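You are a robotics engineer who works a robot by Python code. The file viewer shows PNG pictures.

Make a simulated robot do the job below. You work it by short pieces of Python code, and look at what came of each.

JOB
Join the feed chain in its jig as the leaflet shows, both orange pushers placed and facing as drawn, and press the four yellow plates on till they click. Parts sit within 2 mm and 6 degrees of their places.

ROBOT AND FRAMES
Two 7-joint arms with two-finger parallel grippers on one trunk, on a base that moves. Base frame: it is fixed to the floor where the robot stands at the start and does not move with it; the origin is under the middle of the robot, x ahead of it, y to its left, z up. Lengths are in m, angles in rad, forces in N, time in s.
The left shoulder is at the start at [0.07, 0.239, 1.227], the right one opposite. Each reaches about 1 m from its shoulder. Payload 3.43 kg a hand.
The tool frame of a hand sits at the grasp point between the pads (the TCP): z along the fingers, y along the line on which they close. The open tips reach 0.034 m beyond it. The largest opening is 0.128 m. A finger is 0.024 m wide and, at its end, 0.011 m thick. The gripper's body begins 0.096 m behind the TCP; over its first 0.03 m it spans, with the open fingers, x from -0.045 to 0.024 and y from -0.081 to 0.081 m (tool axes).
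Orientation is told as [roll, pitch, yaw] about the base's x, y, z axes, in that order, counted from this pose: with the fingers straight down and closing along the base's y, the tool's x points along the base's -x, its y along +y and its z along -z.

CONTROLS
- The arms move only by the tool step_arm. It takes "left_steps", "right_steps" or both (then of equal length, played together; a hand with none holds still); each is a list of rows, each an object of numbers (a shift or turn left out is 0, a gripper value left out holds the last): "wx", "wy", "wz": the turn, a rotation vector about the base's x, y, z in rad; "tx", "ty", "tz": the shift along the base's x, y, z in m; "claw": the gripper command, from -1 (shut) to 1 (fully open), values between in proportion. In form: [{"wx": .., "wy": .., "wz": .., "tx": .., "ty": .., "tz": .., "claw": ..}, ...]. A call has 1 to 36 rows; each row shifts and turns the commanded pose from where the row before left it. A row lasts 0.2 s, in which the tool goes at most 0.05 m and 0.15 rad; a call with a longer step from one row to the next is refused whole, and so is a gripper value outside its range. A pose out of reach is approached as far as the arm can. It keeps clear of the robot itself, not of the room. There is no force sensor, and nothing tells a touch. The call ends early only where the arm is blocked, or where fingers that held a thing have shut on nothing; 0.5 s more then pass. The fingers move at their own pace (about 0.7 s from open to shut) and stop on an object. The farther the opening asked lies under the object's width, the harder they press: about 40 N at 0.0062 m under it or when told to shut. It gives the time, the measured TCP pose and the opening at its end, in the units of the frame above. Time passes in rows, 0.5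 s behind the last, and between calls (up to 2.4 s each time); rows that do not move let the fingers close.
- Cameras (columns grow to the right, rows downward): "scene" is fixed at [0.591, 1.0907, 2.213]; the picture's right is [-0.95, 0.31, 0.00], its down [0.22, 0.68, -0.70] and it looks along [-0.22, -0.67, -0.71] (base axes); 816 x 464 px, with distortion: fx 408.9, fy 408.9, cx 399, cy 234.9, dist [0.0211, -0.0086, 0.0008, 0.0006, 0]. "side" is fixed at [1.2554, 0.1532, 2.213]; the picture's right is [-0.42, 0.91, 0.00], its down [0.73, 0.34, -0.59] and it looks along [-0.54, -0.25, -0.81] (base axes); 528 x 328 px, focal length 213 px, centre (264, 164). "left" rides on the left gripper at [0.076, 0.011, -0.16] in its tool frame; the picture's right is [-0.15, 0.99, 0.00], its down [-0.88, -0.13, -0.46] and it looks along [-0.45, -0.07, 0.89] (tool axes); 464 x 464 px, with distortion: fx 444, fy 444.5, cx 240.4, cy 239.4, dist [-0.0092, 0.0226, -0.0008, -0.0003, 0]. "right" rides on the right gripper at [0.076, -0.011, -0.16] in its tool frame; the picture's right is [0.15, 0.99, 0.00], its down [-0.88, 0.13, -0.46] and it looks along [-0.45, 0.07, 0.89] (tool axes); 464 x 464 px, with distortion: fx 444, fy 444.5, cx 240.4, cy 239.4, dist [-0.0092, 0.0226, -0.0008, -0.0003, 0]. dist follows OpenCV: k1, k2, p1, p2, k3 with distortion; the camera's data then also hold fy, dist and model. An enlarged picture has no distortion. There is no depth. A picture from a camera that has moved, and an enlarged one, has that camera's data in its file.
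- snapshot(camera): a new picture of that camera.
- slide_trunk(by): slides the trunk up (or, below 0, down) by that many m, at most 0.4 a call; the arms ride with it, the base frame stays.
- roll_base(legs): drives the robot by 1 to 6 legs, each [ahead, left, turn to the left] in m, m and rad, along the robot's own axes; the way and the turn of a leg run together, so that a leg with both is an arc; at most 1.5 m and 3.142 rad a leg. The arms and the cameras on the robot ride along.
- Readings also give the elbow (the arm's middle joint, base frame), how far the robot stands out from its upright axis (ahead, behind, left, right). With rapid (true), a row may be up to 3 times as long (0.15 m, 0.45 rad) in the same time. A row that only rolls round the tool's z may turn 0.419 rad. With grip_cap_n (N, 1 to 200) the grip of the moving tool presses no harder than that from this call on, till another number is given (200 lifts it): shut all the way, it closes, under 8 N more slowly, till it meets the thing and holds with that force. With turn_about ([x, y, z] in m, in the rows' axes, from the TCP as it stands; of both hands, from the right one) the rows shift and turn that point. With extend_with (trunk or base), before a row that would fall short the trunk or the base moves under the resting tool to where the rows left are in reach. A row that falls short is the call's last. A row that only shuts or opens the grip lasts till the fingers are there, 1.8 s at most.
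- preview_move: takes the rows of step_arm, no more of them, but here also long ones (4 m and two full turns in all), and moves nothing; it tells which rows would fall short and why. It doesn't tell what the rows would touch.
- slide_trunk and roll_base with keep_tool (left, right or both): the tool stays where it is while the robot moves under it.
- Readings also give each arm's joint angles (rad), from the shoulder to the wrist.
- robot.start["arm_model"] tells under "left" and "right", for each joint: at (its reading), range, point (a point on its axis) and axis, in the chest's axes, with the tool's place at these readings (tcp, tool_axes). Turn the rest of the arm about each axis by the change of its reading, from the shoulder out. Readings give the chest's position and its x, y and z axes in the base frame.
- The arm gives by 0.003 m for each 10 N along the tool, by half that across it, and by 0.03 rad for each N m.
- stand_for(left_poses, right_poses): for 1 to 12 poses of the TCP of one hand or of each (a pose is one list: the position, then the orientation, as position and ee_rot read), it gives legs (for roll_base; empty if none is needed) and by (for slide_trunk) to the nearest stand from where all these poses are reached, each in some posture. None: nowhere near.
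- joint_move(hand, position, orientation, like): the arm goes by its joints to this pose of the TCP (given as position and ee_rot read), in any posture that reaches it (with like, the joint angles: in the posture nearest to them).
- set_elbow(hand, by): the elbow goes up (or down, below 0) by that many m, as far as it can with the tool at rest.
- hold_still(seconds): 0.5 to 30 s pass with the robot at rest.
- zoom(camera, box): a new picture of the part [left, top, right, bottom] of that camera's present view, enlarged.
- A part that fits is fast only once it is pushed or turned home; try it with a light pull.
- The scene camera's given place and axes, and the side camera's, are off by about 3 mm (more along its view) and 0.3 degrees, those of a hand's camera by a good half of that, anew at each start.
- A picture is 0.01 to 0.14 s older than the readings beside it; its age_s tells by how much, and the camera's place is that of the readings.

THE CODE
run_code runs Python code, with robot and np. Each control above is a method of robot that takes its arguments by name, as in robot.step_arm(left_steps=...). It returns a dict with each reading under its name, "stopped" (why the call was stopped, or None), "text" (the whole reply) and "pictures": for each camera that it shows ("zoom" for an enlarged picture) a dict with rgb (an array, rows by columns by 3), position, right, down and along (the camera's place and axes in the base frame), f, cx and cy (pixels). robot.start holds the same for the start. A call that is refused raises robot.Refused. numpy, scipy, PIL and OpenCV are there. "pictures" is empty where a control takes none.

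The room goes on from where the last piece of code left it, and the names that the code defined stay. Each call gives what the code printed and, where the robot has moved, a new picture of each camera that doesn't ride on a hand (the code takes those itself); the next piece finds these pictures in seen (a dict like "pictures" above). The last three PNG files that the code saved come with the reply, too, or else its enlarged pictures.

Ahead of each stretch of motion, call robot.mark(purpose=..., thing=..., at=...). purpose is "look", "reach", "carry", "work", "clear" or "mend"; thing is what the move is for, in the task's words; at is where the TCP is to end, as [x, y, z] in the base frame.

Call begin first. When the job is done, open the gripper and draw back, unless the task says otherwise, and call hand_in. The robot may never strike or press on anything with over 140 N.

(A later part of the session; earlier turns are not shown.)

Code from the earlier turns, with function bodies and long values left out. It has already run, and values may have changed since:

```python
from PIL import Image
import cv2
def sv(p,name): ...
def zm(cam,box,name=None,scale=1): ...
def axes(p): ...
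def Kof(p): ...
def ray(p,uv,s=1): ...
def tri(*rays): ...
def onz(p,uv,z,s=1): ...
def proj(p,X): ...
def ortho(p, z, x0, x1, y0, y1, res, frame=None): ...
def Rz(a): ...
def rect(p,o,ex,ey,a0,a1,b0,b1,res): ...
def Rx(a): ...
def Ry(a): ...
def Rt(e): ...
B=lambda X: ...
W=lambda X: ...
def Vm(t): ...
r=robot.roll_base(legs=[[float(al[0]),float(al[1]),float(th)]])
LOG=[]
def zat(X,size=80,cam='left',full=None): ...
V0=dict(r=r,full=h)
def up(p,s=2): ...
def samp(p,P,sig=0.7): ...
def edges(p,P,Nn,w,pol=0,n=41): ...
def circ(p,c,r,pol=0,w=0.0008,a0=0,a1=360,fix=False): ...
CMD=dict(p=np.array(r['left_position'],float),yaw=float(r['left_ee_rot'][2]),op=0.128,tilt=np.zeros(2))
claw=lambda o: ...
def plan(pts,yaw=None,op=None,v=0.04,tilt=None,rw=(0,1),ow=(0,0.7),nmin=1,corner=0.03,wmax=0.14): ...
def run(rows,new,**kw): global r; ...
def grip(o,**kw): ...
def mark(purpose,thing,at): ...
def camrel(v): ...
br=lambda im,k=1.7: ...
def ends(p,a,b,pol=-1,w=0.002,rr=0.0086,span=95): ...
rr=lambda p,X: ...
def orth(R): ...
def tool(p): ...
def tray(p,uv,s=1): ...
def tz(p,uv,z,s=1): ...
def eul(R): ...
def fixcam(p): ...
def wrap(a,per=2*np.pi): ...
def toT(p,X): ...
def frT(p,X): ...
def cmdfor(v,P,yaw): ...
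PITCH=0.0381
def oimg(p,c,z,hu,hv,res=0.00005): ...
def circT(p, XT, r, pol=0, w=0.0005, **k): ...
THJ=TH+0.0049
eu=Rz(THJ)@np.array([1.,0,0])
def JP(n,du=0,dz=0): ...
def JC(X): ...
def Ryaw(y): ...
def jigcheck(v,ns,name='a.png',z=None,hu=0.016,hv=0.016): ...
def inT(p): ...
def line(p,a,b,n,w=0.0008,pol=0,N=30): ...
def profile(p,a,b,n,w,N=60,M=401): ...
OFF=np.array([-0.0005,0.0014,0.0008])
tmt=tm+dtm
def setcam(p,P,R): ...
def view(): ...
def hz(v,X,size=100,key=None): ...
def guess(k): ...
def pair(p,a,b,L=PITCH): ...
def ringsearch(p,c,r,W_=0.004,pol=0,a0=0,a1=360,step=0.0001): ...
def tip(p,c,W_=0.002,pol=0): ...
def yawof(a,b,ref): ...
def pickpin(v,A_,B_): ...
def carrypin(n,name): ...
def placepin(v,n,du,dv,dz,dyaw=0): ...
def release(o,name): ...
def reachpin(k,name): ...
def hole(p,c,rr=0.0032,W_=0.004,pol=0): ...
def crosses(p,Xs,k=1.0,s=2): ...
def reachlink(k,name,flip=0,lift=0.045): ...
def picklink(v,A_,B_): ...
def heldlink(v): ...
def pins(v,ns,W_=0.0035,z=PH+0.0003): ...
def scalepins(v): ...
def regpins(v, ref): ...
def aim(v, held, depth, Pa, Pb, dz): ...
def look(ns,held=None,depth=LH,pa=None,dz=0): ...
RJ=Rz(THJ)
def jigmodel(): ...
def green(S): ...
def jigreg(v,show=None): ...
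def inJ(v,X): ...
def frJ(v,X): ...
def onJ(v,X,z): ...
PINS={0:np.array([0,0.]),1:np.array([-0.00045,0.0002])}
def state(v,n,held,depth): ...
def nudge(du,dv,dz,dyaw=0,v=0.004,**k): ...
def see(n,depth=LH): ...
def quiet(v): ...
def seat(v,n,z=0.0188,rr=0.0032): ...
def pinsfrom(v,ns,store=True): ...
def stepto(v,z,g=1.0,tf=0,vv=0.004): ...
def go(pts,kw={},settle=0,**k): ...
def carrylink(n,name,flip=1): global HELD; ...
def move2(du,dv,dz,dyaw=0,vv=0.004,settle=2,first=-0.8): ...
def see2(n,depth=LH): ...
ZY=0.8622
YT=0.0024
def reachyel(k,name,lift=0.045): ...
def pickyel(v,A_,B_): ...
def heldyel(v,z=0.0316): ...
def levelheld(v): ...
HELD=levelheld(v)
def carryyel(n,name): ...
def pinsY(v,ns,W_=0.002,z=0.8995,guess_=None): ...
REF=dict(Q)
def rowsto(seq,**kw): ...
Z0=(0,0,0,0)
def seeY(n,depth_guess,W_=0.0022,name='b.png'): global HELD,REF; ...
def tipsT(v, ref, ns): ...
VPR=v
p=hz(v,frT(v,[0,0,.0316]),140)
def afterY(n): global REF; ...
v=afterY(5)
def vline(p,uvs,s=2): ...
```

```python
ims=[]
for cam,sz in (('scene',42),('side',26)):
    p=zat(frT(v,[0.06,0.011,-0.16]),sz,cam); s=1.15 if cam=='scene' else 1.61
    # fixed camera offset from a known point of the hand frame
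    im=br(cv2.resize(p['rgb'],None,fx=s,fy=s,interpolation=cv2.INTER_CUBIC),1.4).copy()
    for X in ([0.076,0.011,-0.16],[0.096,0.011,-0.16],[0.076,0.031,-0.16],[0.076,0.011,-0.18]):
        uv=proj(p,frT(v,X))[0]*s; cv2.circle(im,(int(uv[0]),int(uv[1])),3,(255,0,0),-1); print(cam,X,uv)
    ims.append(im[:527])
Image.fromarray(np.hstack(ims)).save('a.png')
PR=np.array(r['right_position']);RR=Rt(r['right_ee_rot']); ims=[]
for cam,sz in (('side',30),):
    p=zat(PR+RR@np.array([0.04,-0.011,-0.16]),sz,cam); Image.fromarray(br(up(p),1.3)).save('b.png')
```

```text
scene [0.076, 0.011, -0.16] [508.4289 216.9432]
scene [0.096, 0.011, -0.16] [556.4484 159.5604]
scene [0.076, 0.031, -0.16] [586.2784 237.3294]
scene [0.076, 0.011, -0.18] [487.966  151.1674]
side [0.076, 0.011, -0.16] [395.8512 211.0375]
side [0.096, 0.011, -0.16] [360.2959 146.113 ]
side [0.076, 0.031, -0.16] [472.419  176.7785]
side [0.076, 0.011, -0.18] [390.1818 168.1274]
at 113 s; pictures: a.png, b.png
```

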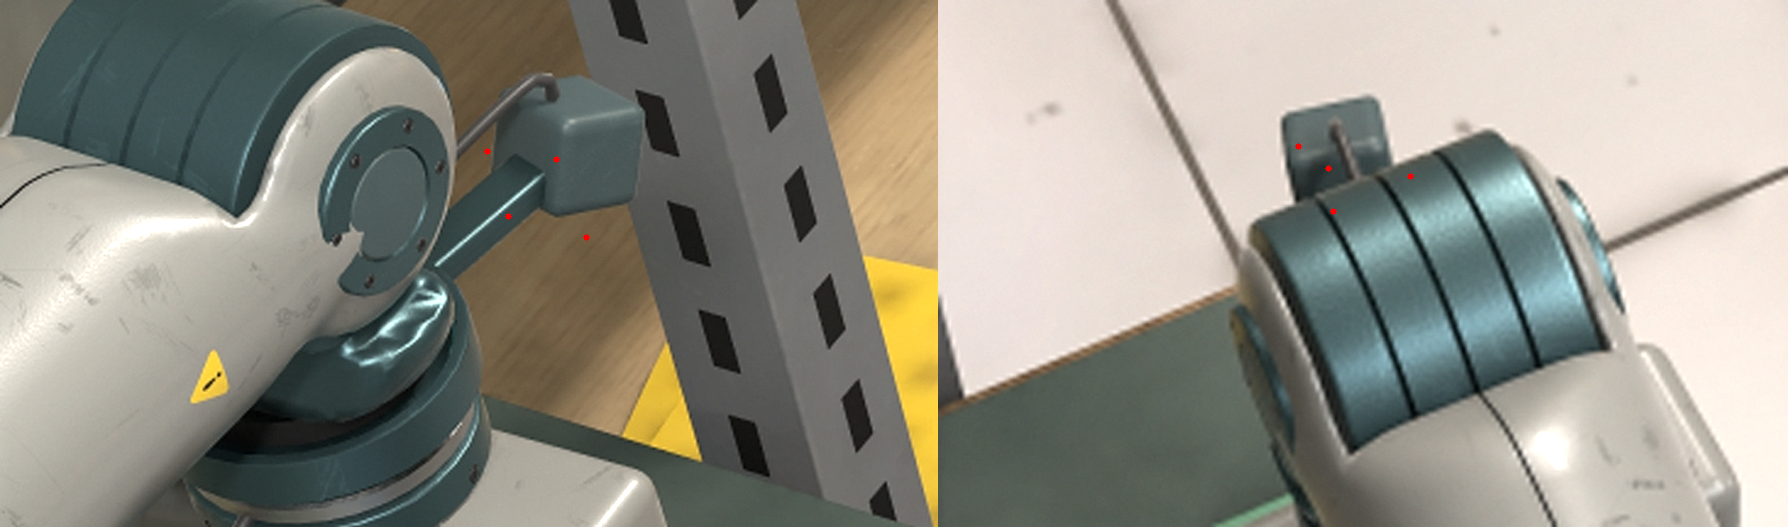

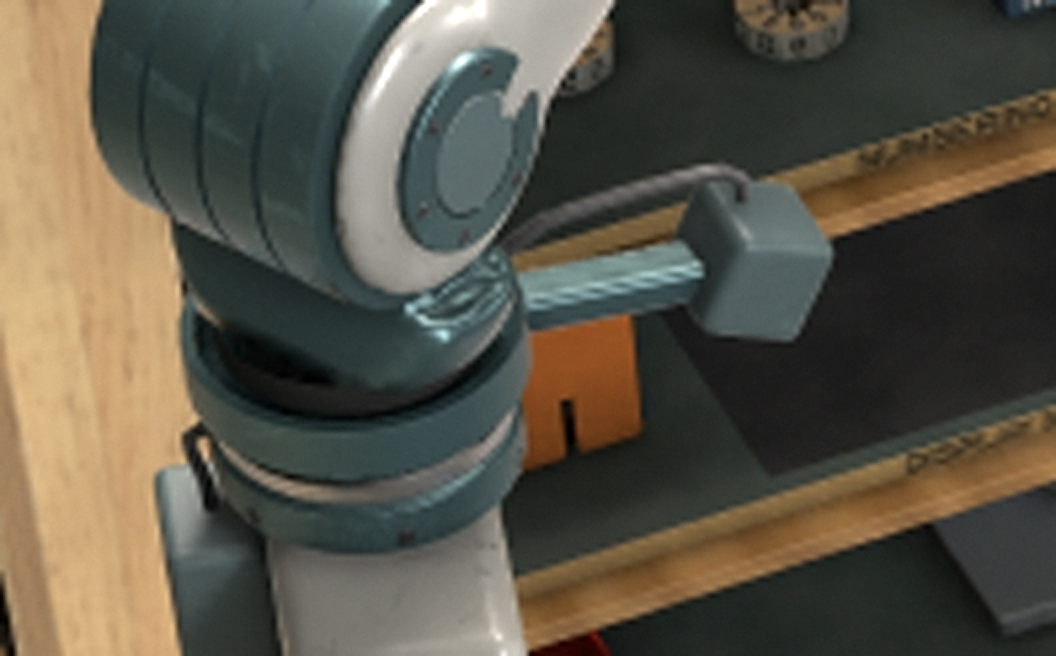

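```python
c,ang=guess('Y1'); hov=np.r_[c[:2],0.910]-OFF
mark('reach','the second yellow plate',np.r_[c[:2],0.895])
rows,new=plan([CMD['p']+[0,0,0.028],hov+[0,0,0.036],hov],yaw=ang,v=0.045,rw=(0.14,0.8),corner=0.018,op=0.069,ow=(0.3,0.8),wmax=0.148)
# clearance of camera housing and body to the shelf along the way
pp=CMD['p']+OFF; yy=CMD['yaw']; mn=[]
for row in rows:
    pp=pp+[row['tx'],row['ty'],row['tz']]; yy+=row['wz']
    mn.append((round(min(B(pp+Ryaw(yy)@np.array(X))[1] for X in ([.104,.03,-.17],[.104,-.005,-.17],[.024,-.081,-.1],[-.045,-.081,-.1])),3),round(pp[2],3),round(B(pp)[0],3)))
print(np.array(mn).T); assert min(m[0] for m in mn)>0.162
run(rows+[dict(tx=0.0)],new)
v=view(); c=np.r_[c[:2],ZY]; p=hz(v,c,135,'part'); d=Rz(ang)@np.array([0,PITCH/2,0])
ta=hole(p,c-d,0.0024,pol=1); tb=hole(p,c+d,0.0024,pol=1); A_,B_=pair(p,ta[0],tb[0]); print(ta[1:],tb[1:],A_,B_)
Image.fromarray(np.hstack([up(v['full']),crosses(p,(A_,B_),1.1)])).save('a.png')
```

```text
[[0.255 0.255 0.254 0.245 0.235 0.224 0.214 0.206 0.194 0.177 0.169 0.168 0.168 0.168]
 [0.93  0.938 0.951 0.955 0.954 0.952 0.951 0.949 0.948 0.946 0.934 0.921 0.913 0.91 ]
 [0.689 0.689 0.692 0.706 0.726 0.75  0.774 0.799 0.822 0.842 0.852 0.852 0.852 0.852]]
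t 116.2 rows 15 stopped None | pos [ 0.8205 -0.349   0.9103] pos-cmd mm [2.5 0.7 1.1] rot [0.004, 0.005, -0.199] cmd yaw -0.203 open 0.0686 
   q [1.428, 0.466, -1.541, 1.435, -1.689, 1.518, -1.424] chest [0.3064, 0.1172, 1.2272]
view 56 bench [0.8523 0.2512 0.91  ] cam-est [ 1.6 -0.3  0.2] read-est [ 3.  -0.7  0.3] yaw-cmd 0.0055 tilt fix [-0.0052 -0.005 ]
(np.float64(0.0023967516810900467), 0.015584319361970661) (np.float64(0.002392916435923126), 0.01526459774196769) [ 0.8133 -0.3671  0.8625] [ 0.8207 -0.3298  0.8625]
at 116 s; pictures: scene, side, a.png
```

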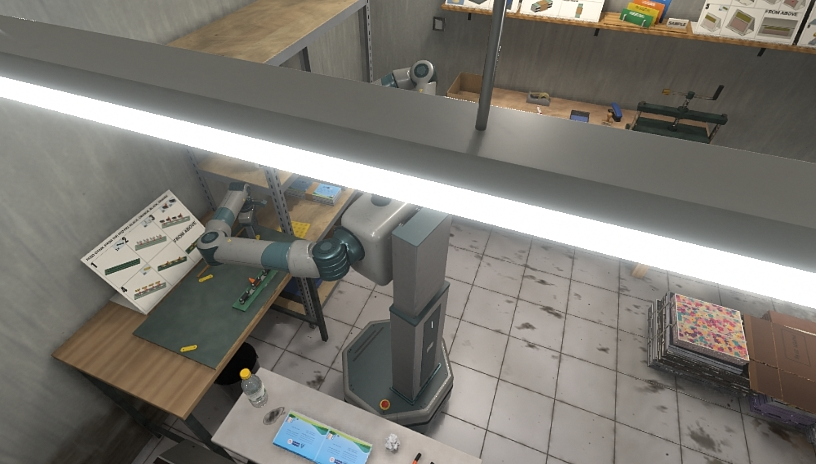

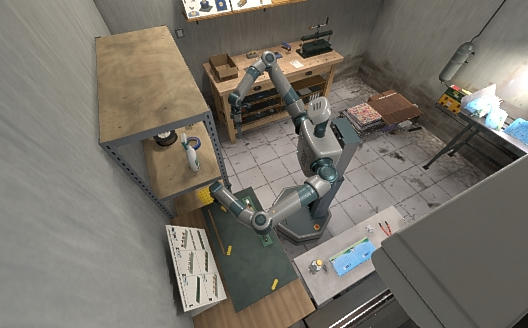

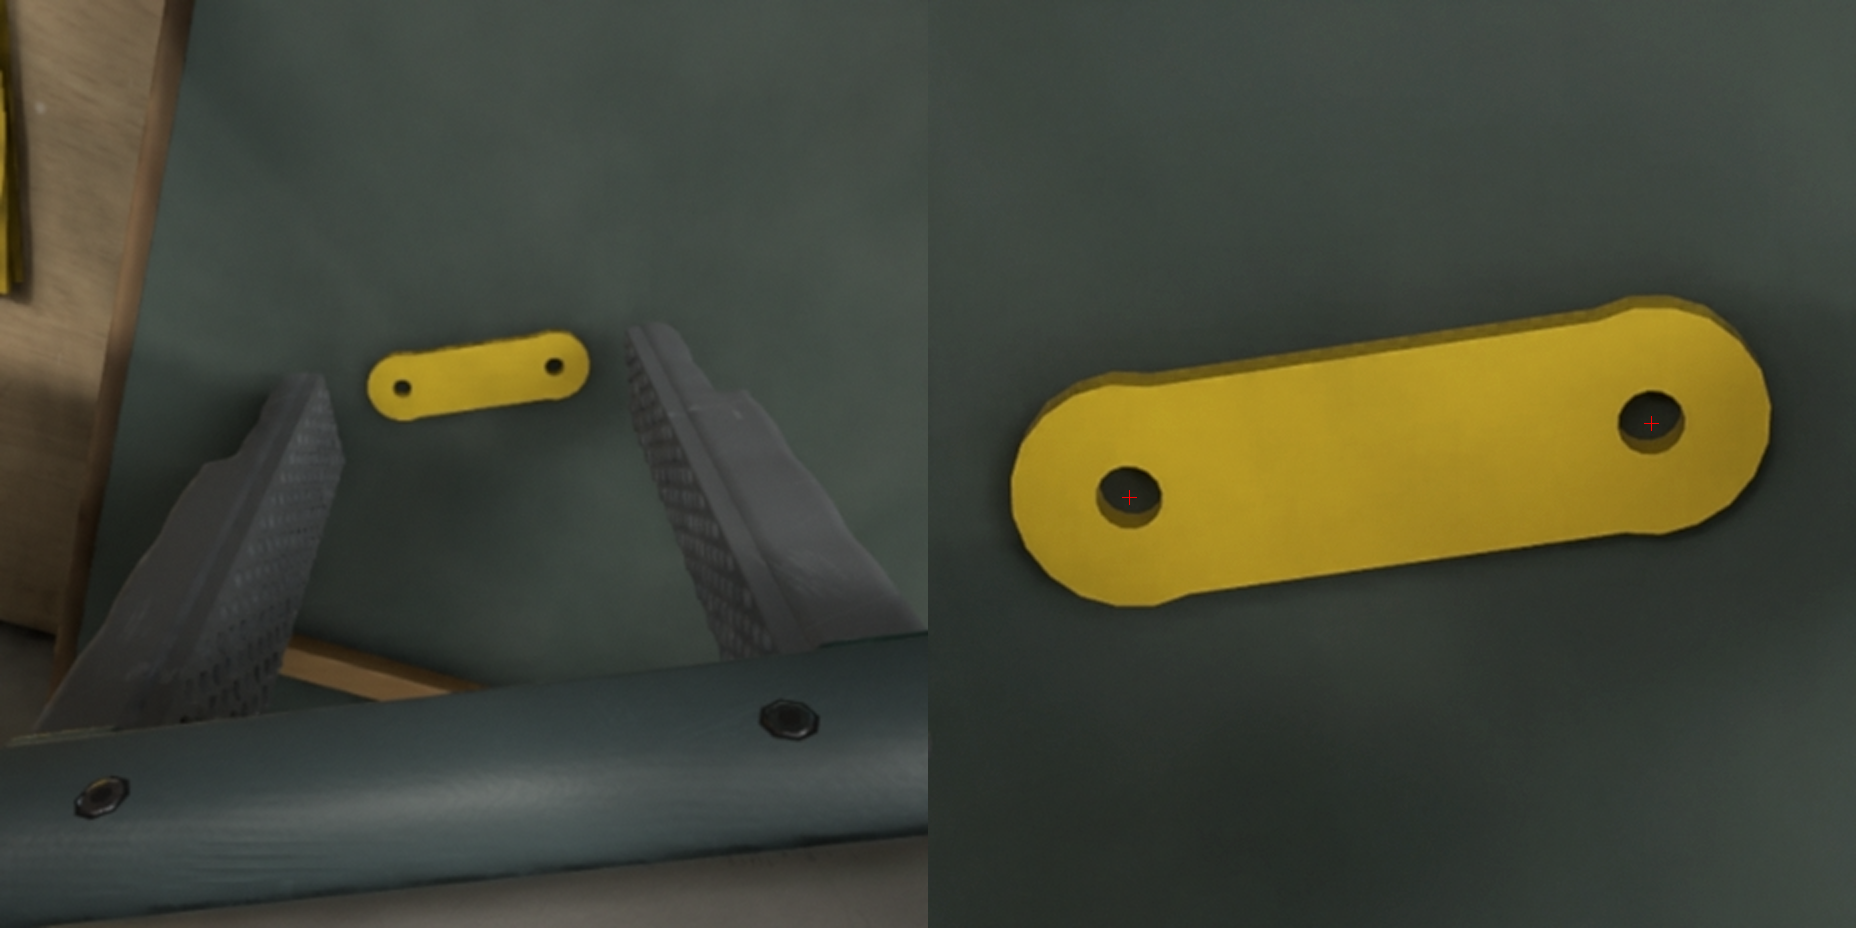

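```python
c=(A_+B_)/2; q,y=cmdfor(v,c+[0,0,0.0310],yawof(A_,B_,v['yaw'])); print((q-CMD['p'])*1e3,y-CMD['yaw'])
go([q+[0,0,0.01],q],yaw=y,v=0.008,tilt=CMD['tilt']+v['tilt']*0.6)
grip(0,grip_cap_n=40); assert 0.051<r['left_opening']<0.056
def heldyelL(v,z=0.0328):
    p=hz(v,frT(v,[0,0,z]),150,'part'); q=inT(p)
    ta=hole(q,[0,-.019,z],0.0024,0.003,0); tb=hole(q,[0,.019,z],0.0024,0.003,0); a,b=pair(q,ta[0],tb[0]); print('held',a*1e3,b*1e3,'r %.3f %.3f e %.3f %.3f'%(ta[1]*1e3,tb[1]*1e3,ta[2],tb[2])); v['held']=(a,b)
    print(profile(q,[0,-.01,a[2]],[0,.01,a[2]],[1,0,0],0.012,M=961))
    return crosses(q,(a,b),1.3)
v=view(); heldyelL(v); HELD=levelheld(v); print(HELD[0]*1e3,HELD[1]*1e3)
n=7; mark('carry','the second yellow plate onto pins 7 and 8',JP(n+.5,dz=0.054)); q=JP(n+.5,du=-0.0006+(HELD[0][0]+HELD[1][0])/2,dz=0.0612)-OFF
go([CMD['p']+[0,0,0.056],q+[0,0,0.014],q],yaw=THJ-0.015,v=0.042,rw=(0.14,0.85),corner=0.02,settle=2)
v=view(); im=heldyelL(v); Image.fromarray(np.hstack([br(up(v['full']),1.3),im])).save('a.png')
jigreg(v); pinsfrom(v,(5,6,7,8),False); v['st']=state(v,7,HELD,YT)
```

```text
[ -0.4796  -0.1405 -16.511 ] 0.0005599220581373743
t 117.3 rows 4 stopped None | pos [ 0.8172 -0.3468  0.8959] pos-cmd mm [-0.3  3.   3.2] rot [-0.004, -0.001, -0.198] cmd yaw -0.203 open 0.0686 
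   q [1.407, 0.464, -1.55, 1.436, -1.712, 1.494, -1.419] chest [0.3048, 0.1186, 1.2271]
t 118.3 rows 1 stopped None | pos [ 0.8174 -0.3472  0.8958] pos-cmd mm [-0.1  2.6  3.1] rot [0.0, -0.001, -0.199] cmd yaw -0.203 open 0.0537 
   q [1.408, 0.463, -1.55, 1.433, -1.712, 1.496, -1.419] chest [0.3051, 0.1184, 1.227]
view 57 bench [0.8521 0.2508 0.8935] cam-est [-0.4  0.8  1.9] read-est [0.4 1.2 2.3] yaw-cmd 0.0050 tilt fix [-0.0007 -0.    ]
held [ -1.1247 -19.1607  32.5226] [-1.1091 18.9393 32.5226] r 2.396 2.392 e 0.023 0.018
[(-9.73, -41), (-9.2, 524), (6.95, -374), (8.08, -211)]
[ -1.1227 -19.1599  32.5177] [-1.1177 18.94   32.5435]
t 120.6 rows 11 stopped None | pos [ 0.7139 -0.2181  0.9372] pos-cmd mm [1.  1.8 2.4] rot [-0.001, 0.001, -0.702] cmd yaw -0.700 open 0.0537 
   q [1.459, 0.627, -1.566, 2.061, -1.681, 1.557, -1.459] chest [0.3061, 0.1184, 1.2224]
view 58 bench [0.6887 0.2845 0.9356] cam-est [1.5 0.1 0.8] read-est [1.5 0.4 1.6] yaw-cmd -0.0008 tilt fix [-0.001  -0.0022]
held [ -1.1376 -19.1635  32.582 ] [-1.1093 18.9365 32.582 ] r 2.410 2.402 e 0.025 0.021
[(-9.23, 516), (6.93, -215), (8.0, 305)]
jigreg shift [ 0.5  -1.42 -4.68] rot [ 0.  -0.  -2.1] n 122 17 res 0.025 0.020
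pin 5 [0.65 0.11] r 1.085 e 0.076 False
pin 6 [-0.59  1.12] r 1.235 e 0.073 False
pin 7 [1.14 0.6 ] r 1.133 e 0.061 False
pin 8 [0.35 0.32] r 1.205 e 0.069 False
need du 1.15 dv -1.36 dyaw -0.0036 | underside z 30.92 30.97 | arm err [-0.5   1.41  4.68] tool z in jig [-0.0024 -0.0006]
at 121 s; pictures: scene, side, a.png
```

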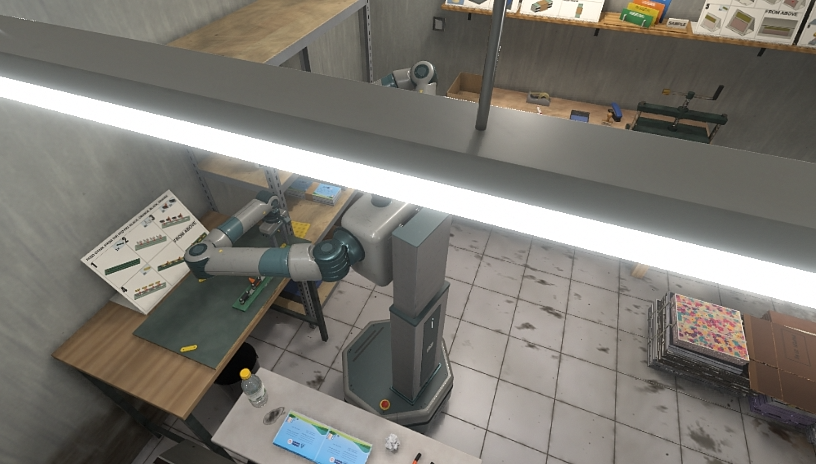

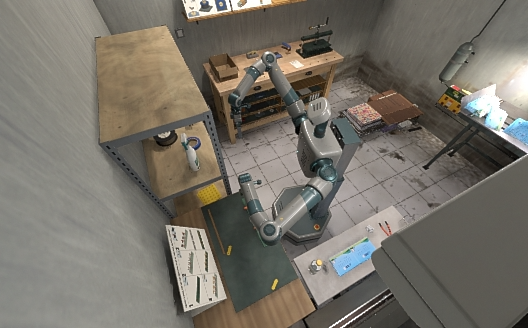

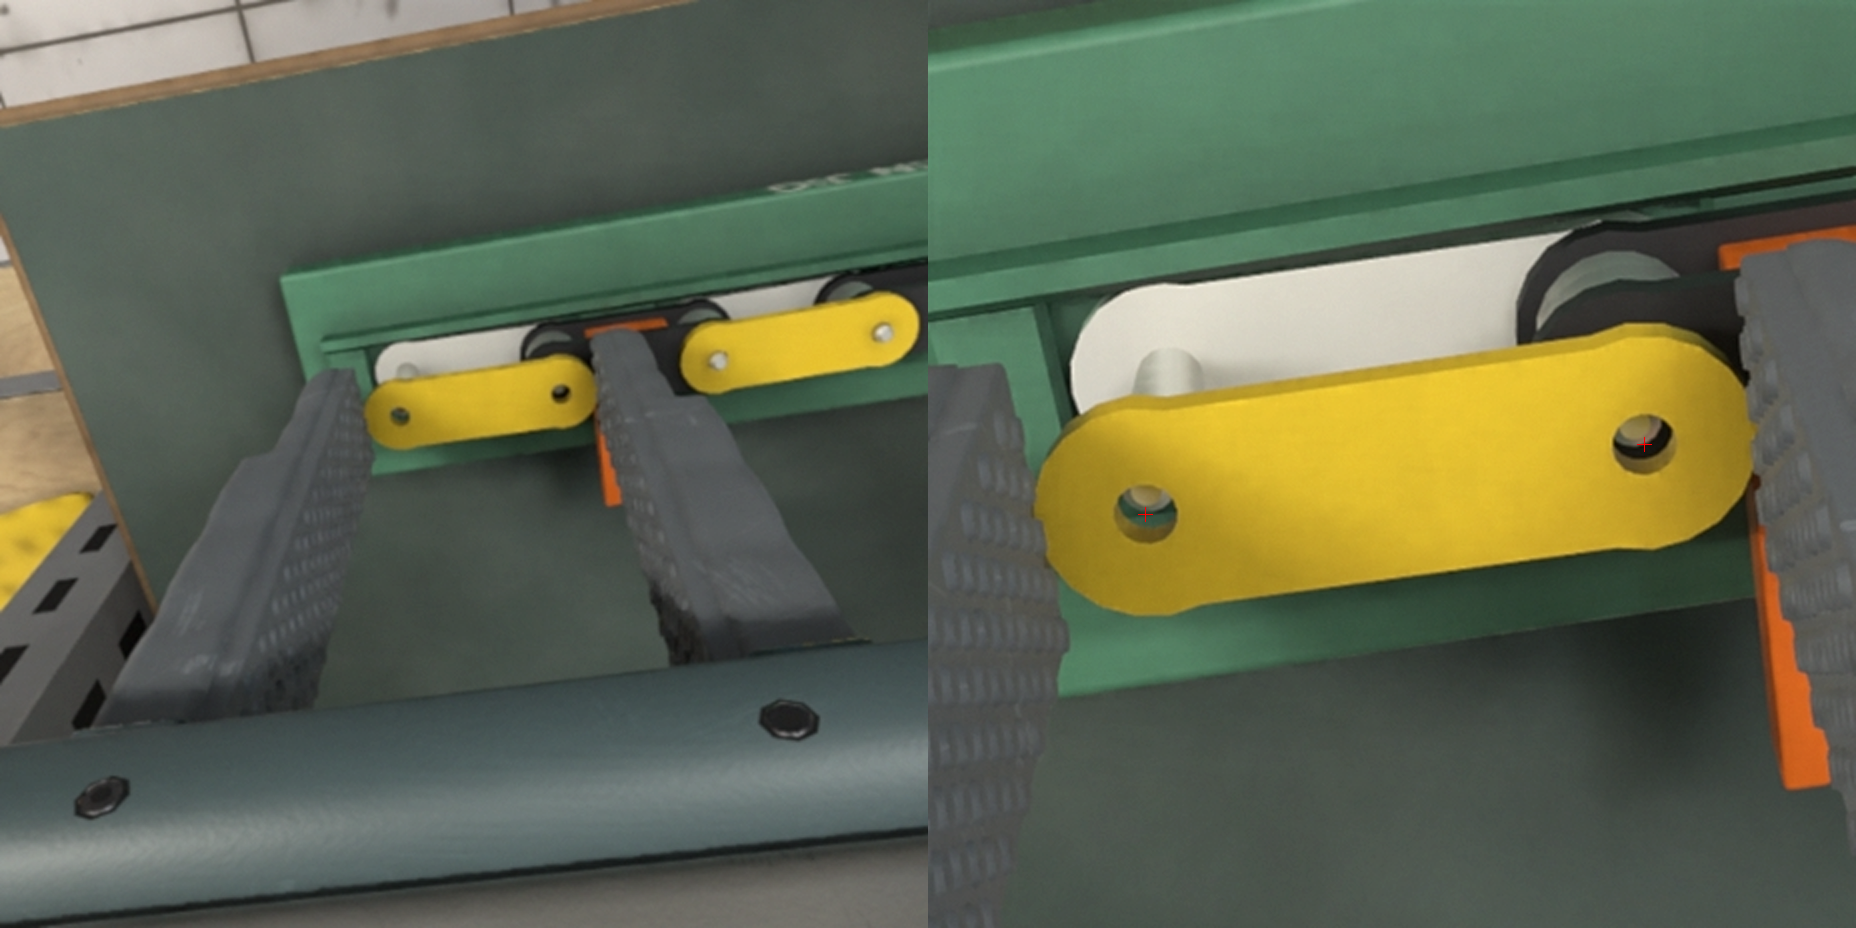

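```python
g={k:JP(k,du=PINS[k][0]-0.0008,dz=0.0245) for k in (5,6,7,8)}
im=pinsY(v,(5,6),0.003,guess_=g); P56=scalepins(v); zt=P56[5][2]
def halftip(v,k,X,W_=0.0015):
    p=hz(v,X,78,'pin%d'%k); d=X-p['position']; a=np.degrees(np.arctan2(d[1],d[0]))
    c=ringsearch(p,X,0.00121,W_,0,a-95,a+95); t=circ(p,c,0.00121,0,0.00025,a-95,a+95,fix=True)
    t2=circ(p,t[0]-[0,0,0.0009],0.0021,0,0.0003,a-80,a+80,fix=True)
    print('pin',k,((JC(t[0])+[0,k*PITCH,0])*1e3).round(2),'e %.3f'%t[2],'rim',((JC(t2[0])+[0,k*PITCH,0])*1e3).round(2),'e %.3f'%t2[2]); return t[0],crosses(p,[t[0]],1.3,2)[232:696,232:696]
ims=[im]; REF=dict(P56)
for k,uv in ((7,(1637-928,423)),(8,(1146-928,491))):
    REF[k],i2=halftip(v,k,onz(v['part'],uv,zt,2),0.0004); ims.append(i2)
Image.fromarray(np.hstack(ims)).save('b.png')
aim(v,HELD,YT,REF[7],REF[8],0);
```

```text
pin 5 [-0.67 -0.68 24.5 ] r 1.203 e 0.009 True
pin 6 [-0.12 -0.54 24.5 ] r 1.203 e 0.011 True
pitches [37.9631] tip z 0.8981913087351968
pin 7 [-0.13 -0.51 23.79] e 0.009 rim [-0.13 -0.49 22.89] e 0.015
pin 8 [-0.32 -0.47 23.79] e 0.052 rim [-0.56 -0.23 22.89] e 0.109
error to pins u,v,z mm [ 0.4615 -0.343  -2.4756] yaw 0.0106 spacing 38.06
at 121 s; pictures: b.png
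```

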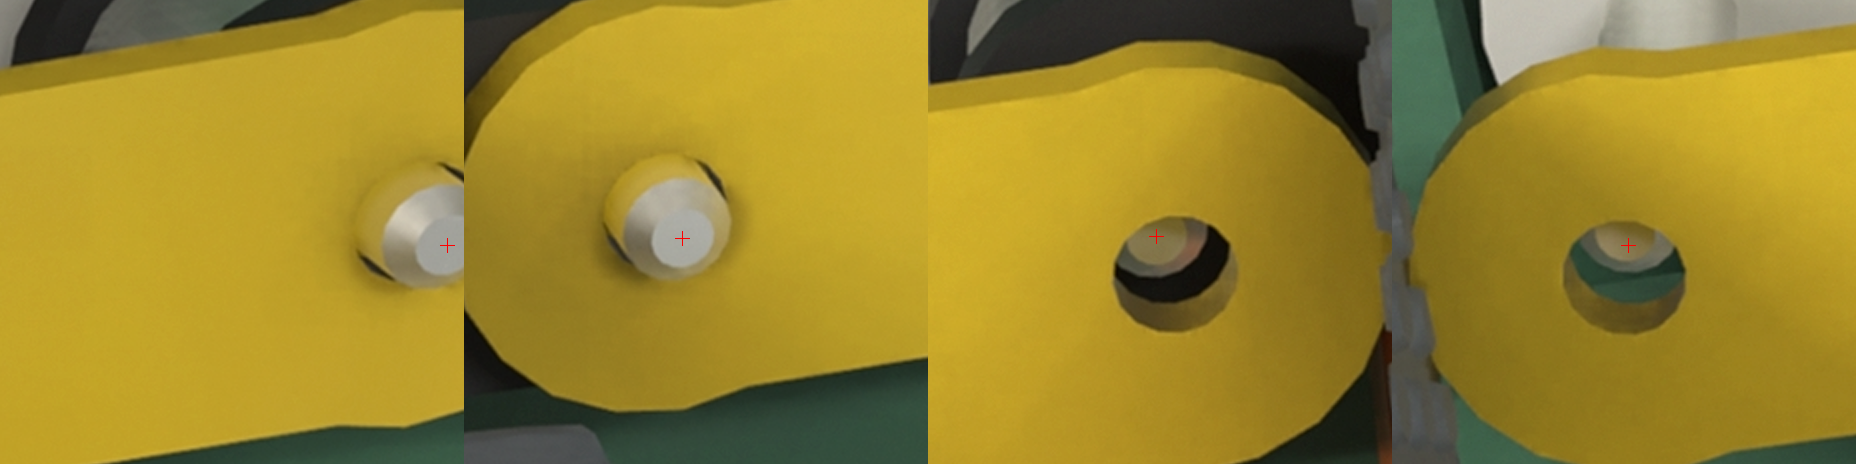

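```python
REF[8]=REF[8]-0.00053*eu
def seeY(n,depth_guess,W_=0.0018,ns=None,sz=150):
    global REF
    v=view(); ns=ns or [k for k in (n-1,n,n+1,n+2) if 0<=k<=8]
    c=frT(v,(HELD[0]+HELD[1])/2)+[0,0,depth_guess*1e-3-YT]; sh=c-(REF[n]+REF[n+1])/2
    im1=pinsY(v,ns,W_,guess_={k:REF[k]+sh for k in ns}); Image.fromarray(im1).save('b.png')
    p=hz(v,frT(v,[0,0,.0325]),sz,'part'); Image.fromarray(crosses(inT(p),HELD,1.3)).save('a.png')
    o=v['full']['position']; Q=regpins(v,REF); REF=dict(Q); REF.update({k:o+(X-o)*(Q[k][2]-o[2])/(X[2]-o[2]) for k,X in v['pins'].items()}); v['REF']=dict(REF)
    q,y=aim(v,HELD,YT,REF[n],REF[n+1],0); v['e']=RJ.T@(q-CMD['p'])*1e3; v['dy']=y-CMD['yaw']
    return v
rowsto([(0.2,-0.35,-2.2,-0.003),Z0,Z0])
v=seeY(7,-0.3,ns=(5,6,7,8))
e=v['e']
if np.hypot(*e[:2])<0.8:
    rowsto([(e[0]*.7,e[1]*.7,-1,v['dy']),(0,0,-2,0),Z0,Z0]); v=seeY(7,2.3,ns=(5,6,7,8))
```

```text
t 121.5 rows 3 stopped None | pos [ 0.7135 -0.219   0.9353] pos-cmd mm [0.7 1.3 2.7] rot [-0.001, 0.001, -0.702] cmd yaw -0.703 open 0.0537 
   q [1.456, 0.625, -1.569, 2.059, -1.686, 1.553, -1.459] chest [0.3061, 0.1185, 1.2224]
view 59 bench [0.6889 0.2841 0.9334] cam-est [ 0.6  1.  -0.1] read-est [ 1.2 -0.1  1.9] yaw-cmd 0.0023 tilt fix [ 0.0004 -0.0021]
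pin 5 [-0.08 -0.01 23.77] r 1.210 e 0.007 True
pin 6 [ 0.48 -0.09 23.77] r 1.209 e 0.011 True
pin 7 [ 0.21 -0.32 23.77] r 1.222 e 0.007 True
pin 8 [-0.52 -0.39 23.77] r 1.215 e 0.009 True
reg res [0.0076 0.0103 0.0082 0.0067] tip z 0.8987
error to pins u,v,z mm [0.0949 0.2149 0.1924] yaw -0.0034 spacing 38.08
t 122.3 rows 4 stopped None | pos [ 0.7133 -0.2188  0.9319] pos-cmd mm [0.3 1.5 2.3] rot [-0.001, 0.002, -0.701] cmd yaw -0.706 open 0.0537 
   q [1.45, 0.621, -1.571, 2.056, -1.691, 1.552, -1.459] chest [0.3062, 0.1185, 1.2224]
view 60 bench [0.689  0.2843 0.9304] cam-est [-0.7 -0.3  0.9] read-est [0.8 0.1 1.5] yaw-cmd 0.0059 tilt fix [-0.0007 -0.003 ]
pin 5 [ 0.21  1.16 23.37] r 1.216 e 0.010 True
pin 6 [ 0.76  0.99 23.37] r 1.212 e 0.012 True
pin 7 [ 0.34  0.15 23.37] r 1.218 e 0.009 True
pin 8 [-0.34 -0.05 23.37] r 1.211 e 0.010 True
reg res [0.0604 0.1627 0.1513 0.0494] tip z 0.8998
error to pins u,v,z mm [-0.393   0.5618  4.3338] yaw -0.0024 spacing 37.90
at 122 s; pictures: scene, side, b.png, a.png
```

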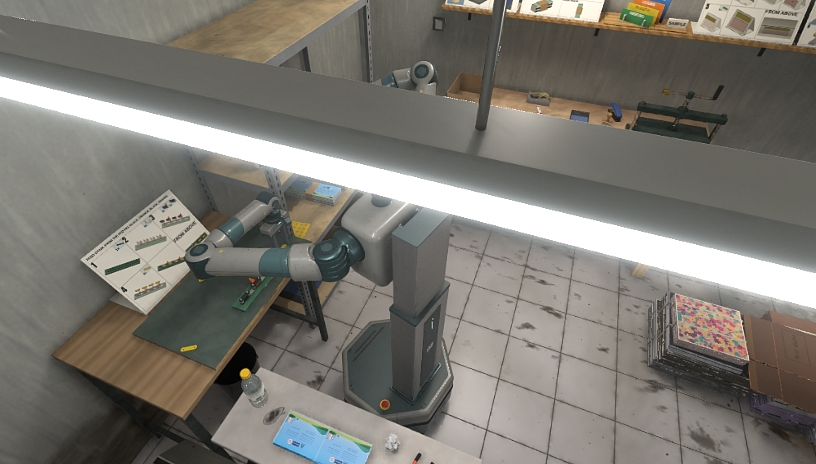

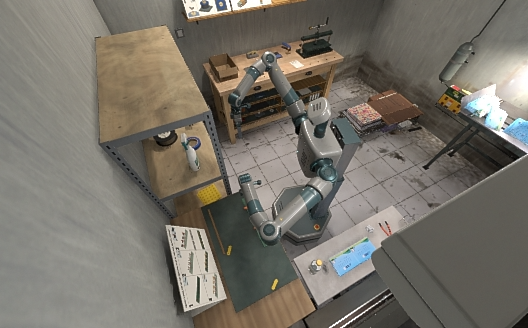

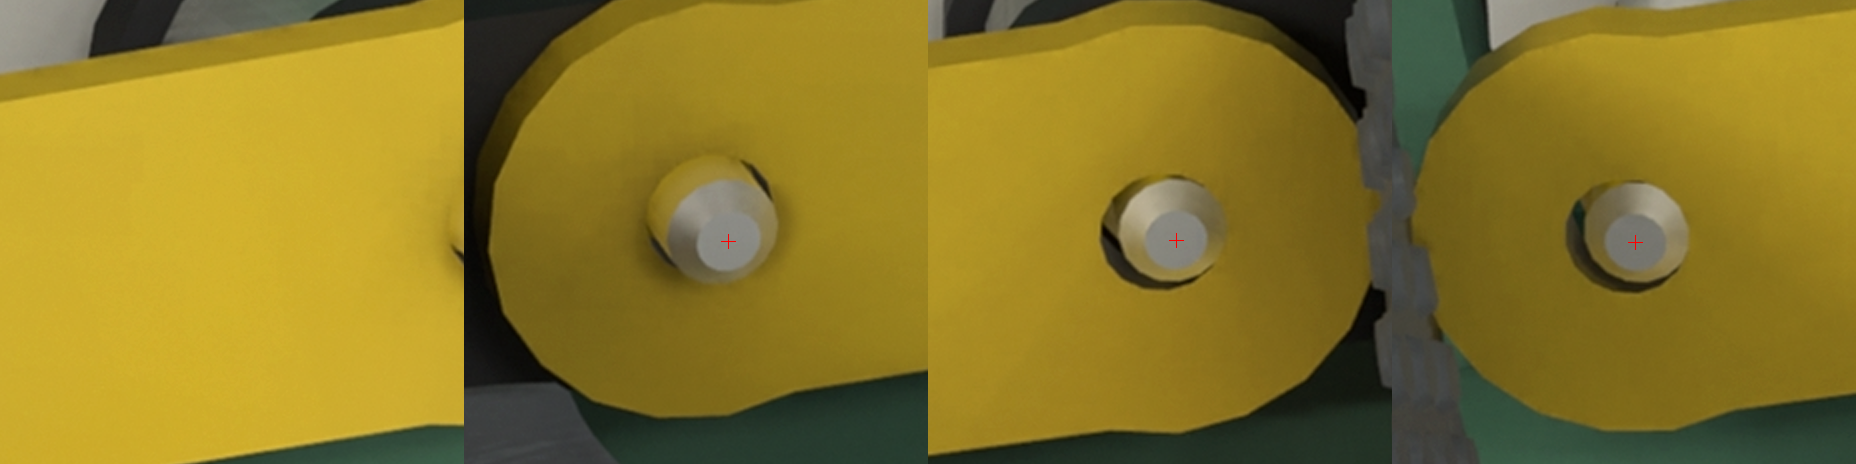

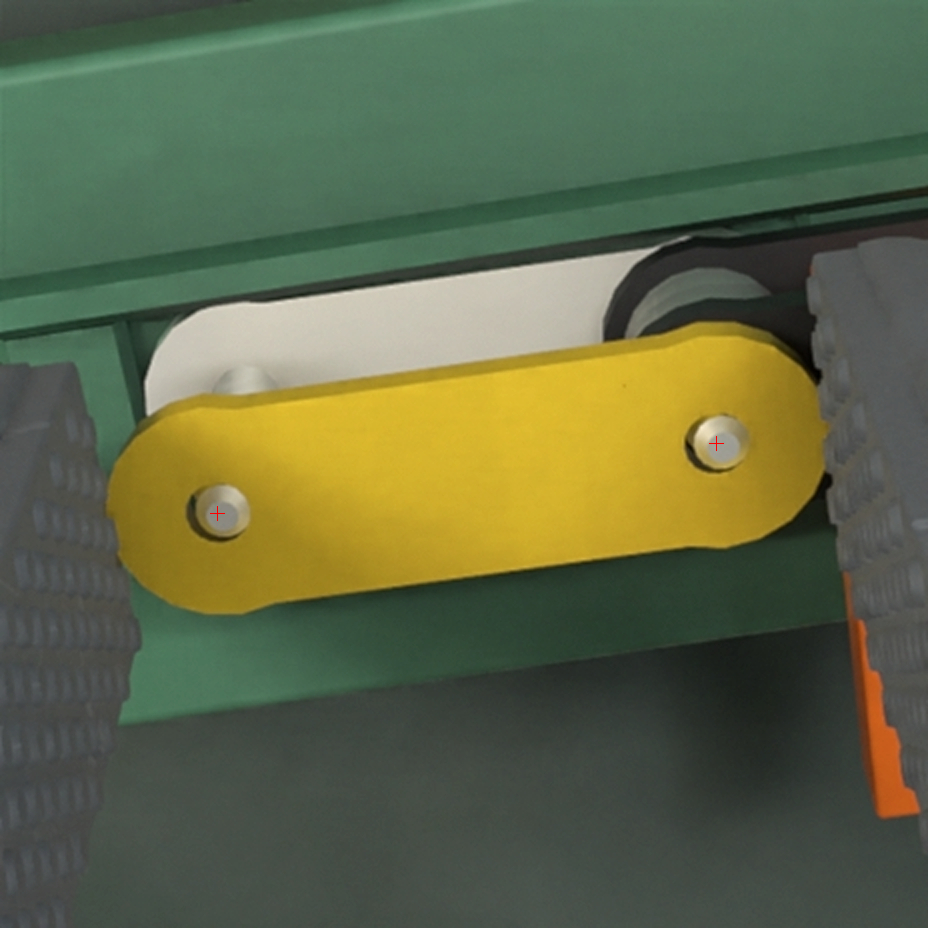

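```python
def seeY(n,depth_guess,W_=0.0018,ns=None,sz=150):
    global REF
    v=view(); ns=ns or [k for k in (n-1,n,n+1,n+2) if 0<=k<=8]
    c=frT(v,(HELD[0]+HELD[1])/2)+[0,0,depth_guess*1e-3-YT]; sh=c-(REF[n]+REF[n+1])/2
    im1=pinsY(v,ns,W_,guess_={k:REF[k]+sh for k in ns}); Image.fromarray(im1).save('b.png')
    p=hz(v,frT(v,[0,0,.0325]),sz,'part'); Image.fromarray(crosses(inT(p),HELD,1.3)).save('a.png')
    o=v['full']['position']; Q=regpins(v,REF); REF=dict(Q); REF.update({k:o+(X-o)*(Q[k][2]-o[2])/(X[2]-o[2]) for k,X in v['pins'].items()})
    if n in v['pins'] and n+1 in v['pins']:
        s=PITCH/np.linalg.norm(REF[n]-REF[n+1]); REF={k:o+(X-o)*s for k,X in REF.items()}
    v['REF']=dict(REF)
    q,y=aim(v,HELD,YT,REF[n],REF[n+1],0); v['e']=RJ.T@(q-CMD['p'])*1e3; v['dy']=y-CMD['yaw']; print('tip z %.4f'%REF[n][2])
    return v
mark('work','the second yellow plate, pressed on till it clicks',JP(7.5,dz=0.054))
rowsto([(0,0.5,-1.8,0),(0,0,-2.3,0),(0,0,-2.3,0),(0,0,-2.3,0),Z0,Z0])
v=seeY(7,5.4,ns=(5,6,7,8))
```

```text
t 123.6 rows 6 stopped None | pos [ 0.7138 -0.2189  0.9293] pos-cmd mm [0.5 1.  8.4] rot [-0.001, 0.0, -0.701] cmd yaw -0.706 open 0.0537 
   q [1.445, 0.621, -1.573, 2.051, -1.698, 1.548, -1.464] chest [0.3046, 0.1193, 1.2235]
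view 61 bench [0.689  0.2848 0.9217] cam-est [ 0.6 -0.6  8.8] read-est [ 1.  -0.4  7.6] yaw-cmd 0.0067 tilt fix [ 0.0006 -0.001 ]
pin 5 [-0.21  0.92 17.77] r 1.210 e 0.012 True
pin 6 [ 0.37  0.92 17.77] r 1.211 e 0.010 True
pin 7 [ 0.    0.18 17.77] r 1.212 e 0.011 True
pin 8 [-0.58  0.19 17.77] r 1.206 e 0.011 True
reg res [0.0152 0.0247 0.0453 0.0267] tip z 0.8934
error to pins u,v,z mm [0.073  0.0453 5.3673] yaw -0.0007 spacing 38.10
tip z 0.8921
at 124 s; pictures: scene, side, b.png, a.png
```

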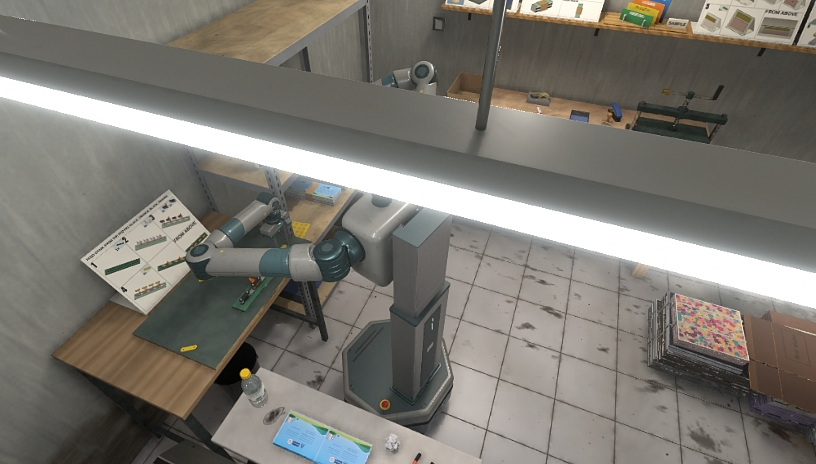

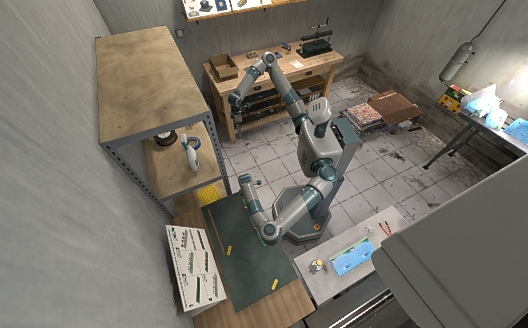

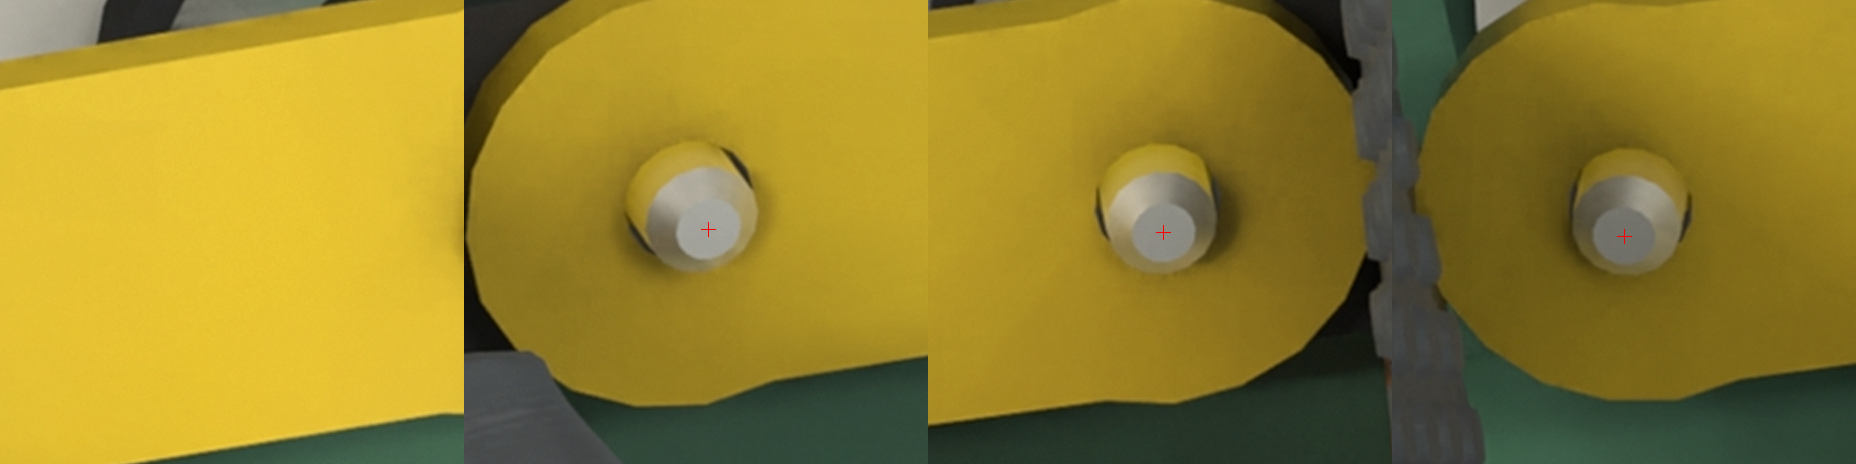

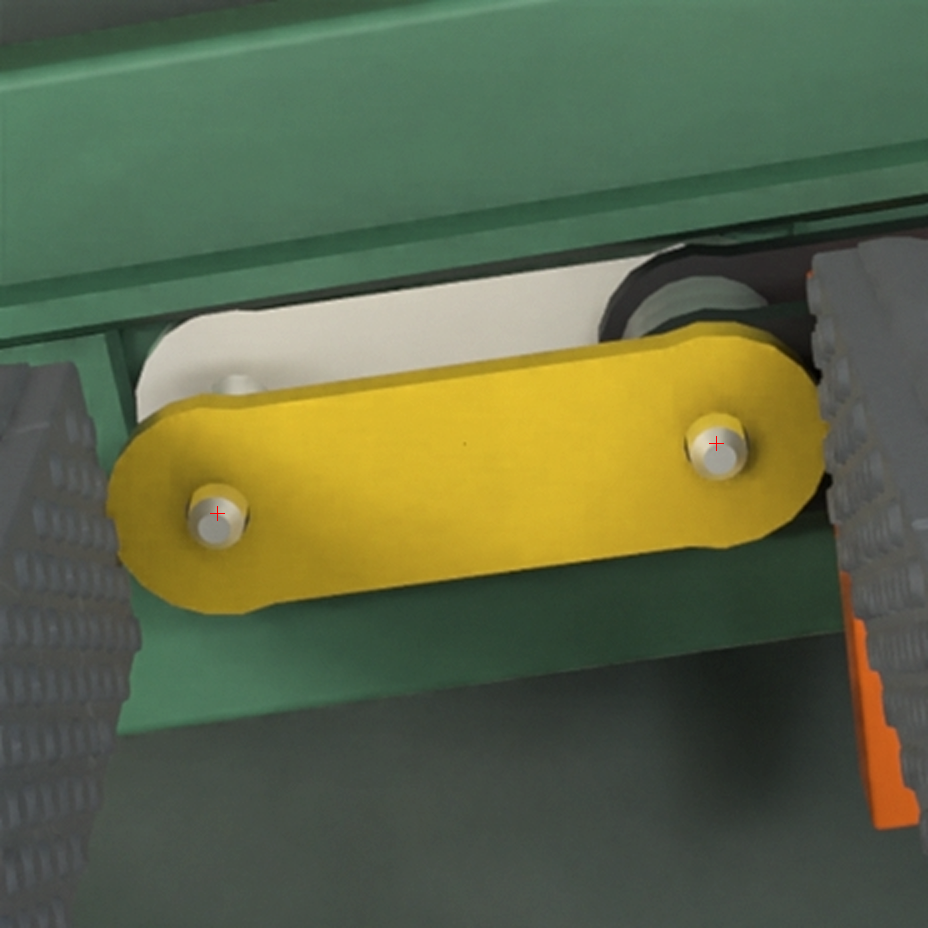

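```python
def pull(v,n,name,ns,up_,opn):
    mark('work',name+', light pull to check the click',JP(n+.5,dz=0.056))
    rowsto([(0,0,3,0),(0,0,3,0),(0,0,up_-6,0),Z0,Z0])
    w=view(); t=tipsT(w,v,ns); print('hand rose (reading) %.1f mm'%((r['left_position'][2]-v['r']['left_position'][2])*1e3))
    p=hz(w,frT(w,[0,0,.0325]),150); Image.fromarray(br(np.hstack([up(v['part']),up(p)]),1.3)).save('a.png')
    held=all(np.linalg.norm(t[k]-toT(v,v['REF'][k]))<0.00015 for k in (n,n+1)); print('holds',held)
    if held:
        rowsto([(0,0,-1.6,0),(0,0,-1.7,0),Z0])
        mark('clear',name,CMD['p']+OFF+[0,0,0.03]); grip(opn)
        w=view(); Image.fromarray(br(up(w['full']),1.3)).save('c.png')
    return w
v=pull(v,7,'the second yellow plate',(6,7,8),8.4,0.064)
```

```text
t 124.7 rows 5 stopped None | pos [ 0.7134 -0.2203  0.9311] pos-cmd mm [ 0.1 -0.4  1.8] rot [-0.003, 0.002, -0.701] cmd yaw -0.706 open 0.0537 
   q [1.449, 0.623, -1.569, 2.059, -1.695, 1.552, -1.459] chest [0.307, 0.1194, 1.2236]
view 62 bench [0.689  0.2848 0.9301] cam-est [0.7 0.3 0.2] read-est [ 0.6 -1.8  1. ] yaw-cmd 0.0059 tilt fix [ 0.0008 -0.003 ]
pin 6 moved in the hand view by [ 0.5  -0.19] = rise of hand over it 1.21 r 1.205 e 0.009
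pin 7 moved in the hand view by [0.06 0.  ] = rise of hand over it 0.14 r 1.205 e 0.010
pin 8 moved in the hand view by [-0.02  0.  ] = rise of hand over it -0.05 r 1.210 e 0.009
hand rose (reading) 1.8 mm
holds True
t 125.4 rows 3 stopped None | pos [ 0.7133 -0.218   0.9303] pos-cmd mm [0.  1.9 4.3] rot [0.0, 0.0, -0.701] cmd yaw -0.706 open 0.0537 
   q [1.445, 0.623, -1.571, 2.056, -1.698, 1.552, -1.459] chest [0.3066, 0.1196, 1.2239]
t 126.0 rows 1 stopped None | pos [ 0.7135 -0.2187  0.9296] pos-cmd mm [0.2 1.2 3.6] rot [0.003, -0.001, -0.701] cmd yaw -0.706 open 0.0641 
   q [1.447, 0.62, -1.574, 2.056, -1.7, 1.553, -1.457] chest [0.3066, 0.1198, 1.2238]
view 63 bench [0.689  0.2848 0.9268] cam-est [0.8 0.8 1.7] read-est [ 0.7 -0.2  2.8] yaw-cmd 0.0053 tilt fix [-0.0034  0.0026]
at 126 s; pictures: scene, side, b.png, a.png, c.png
```

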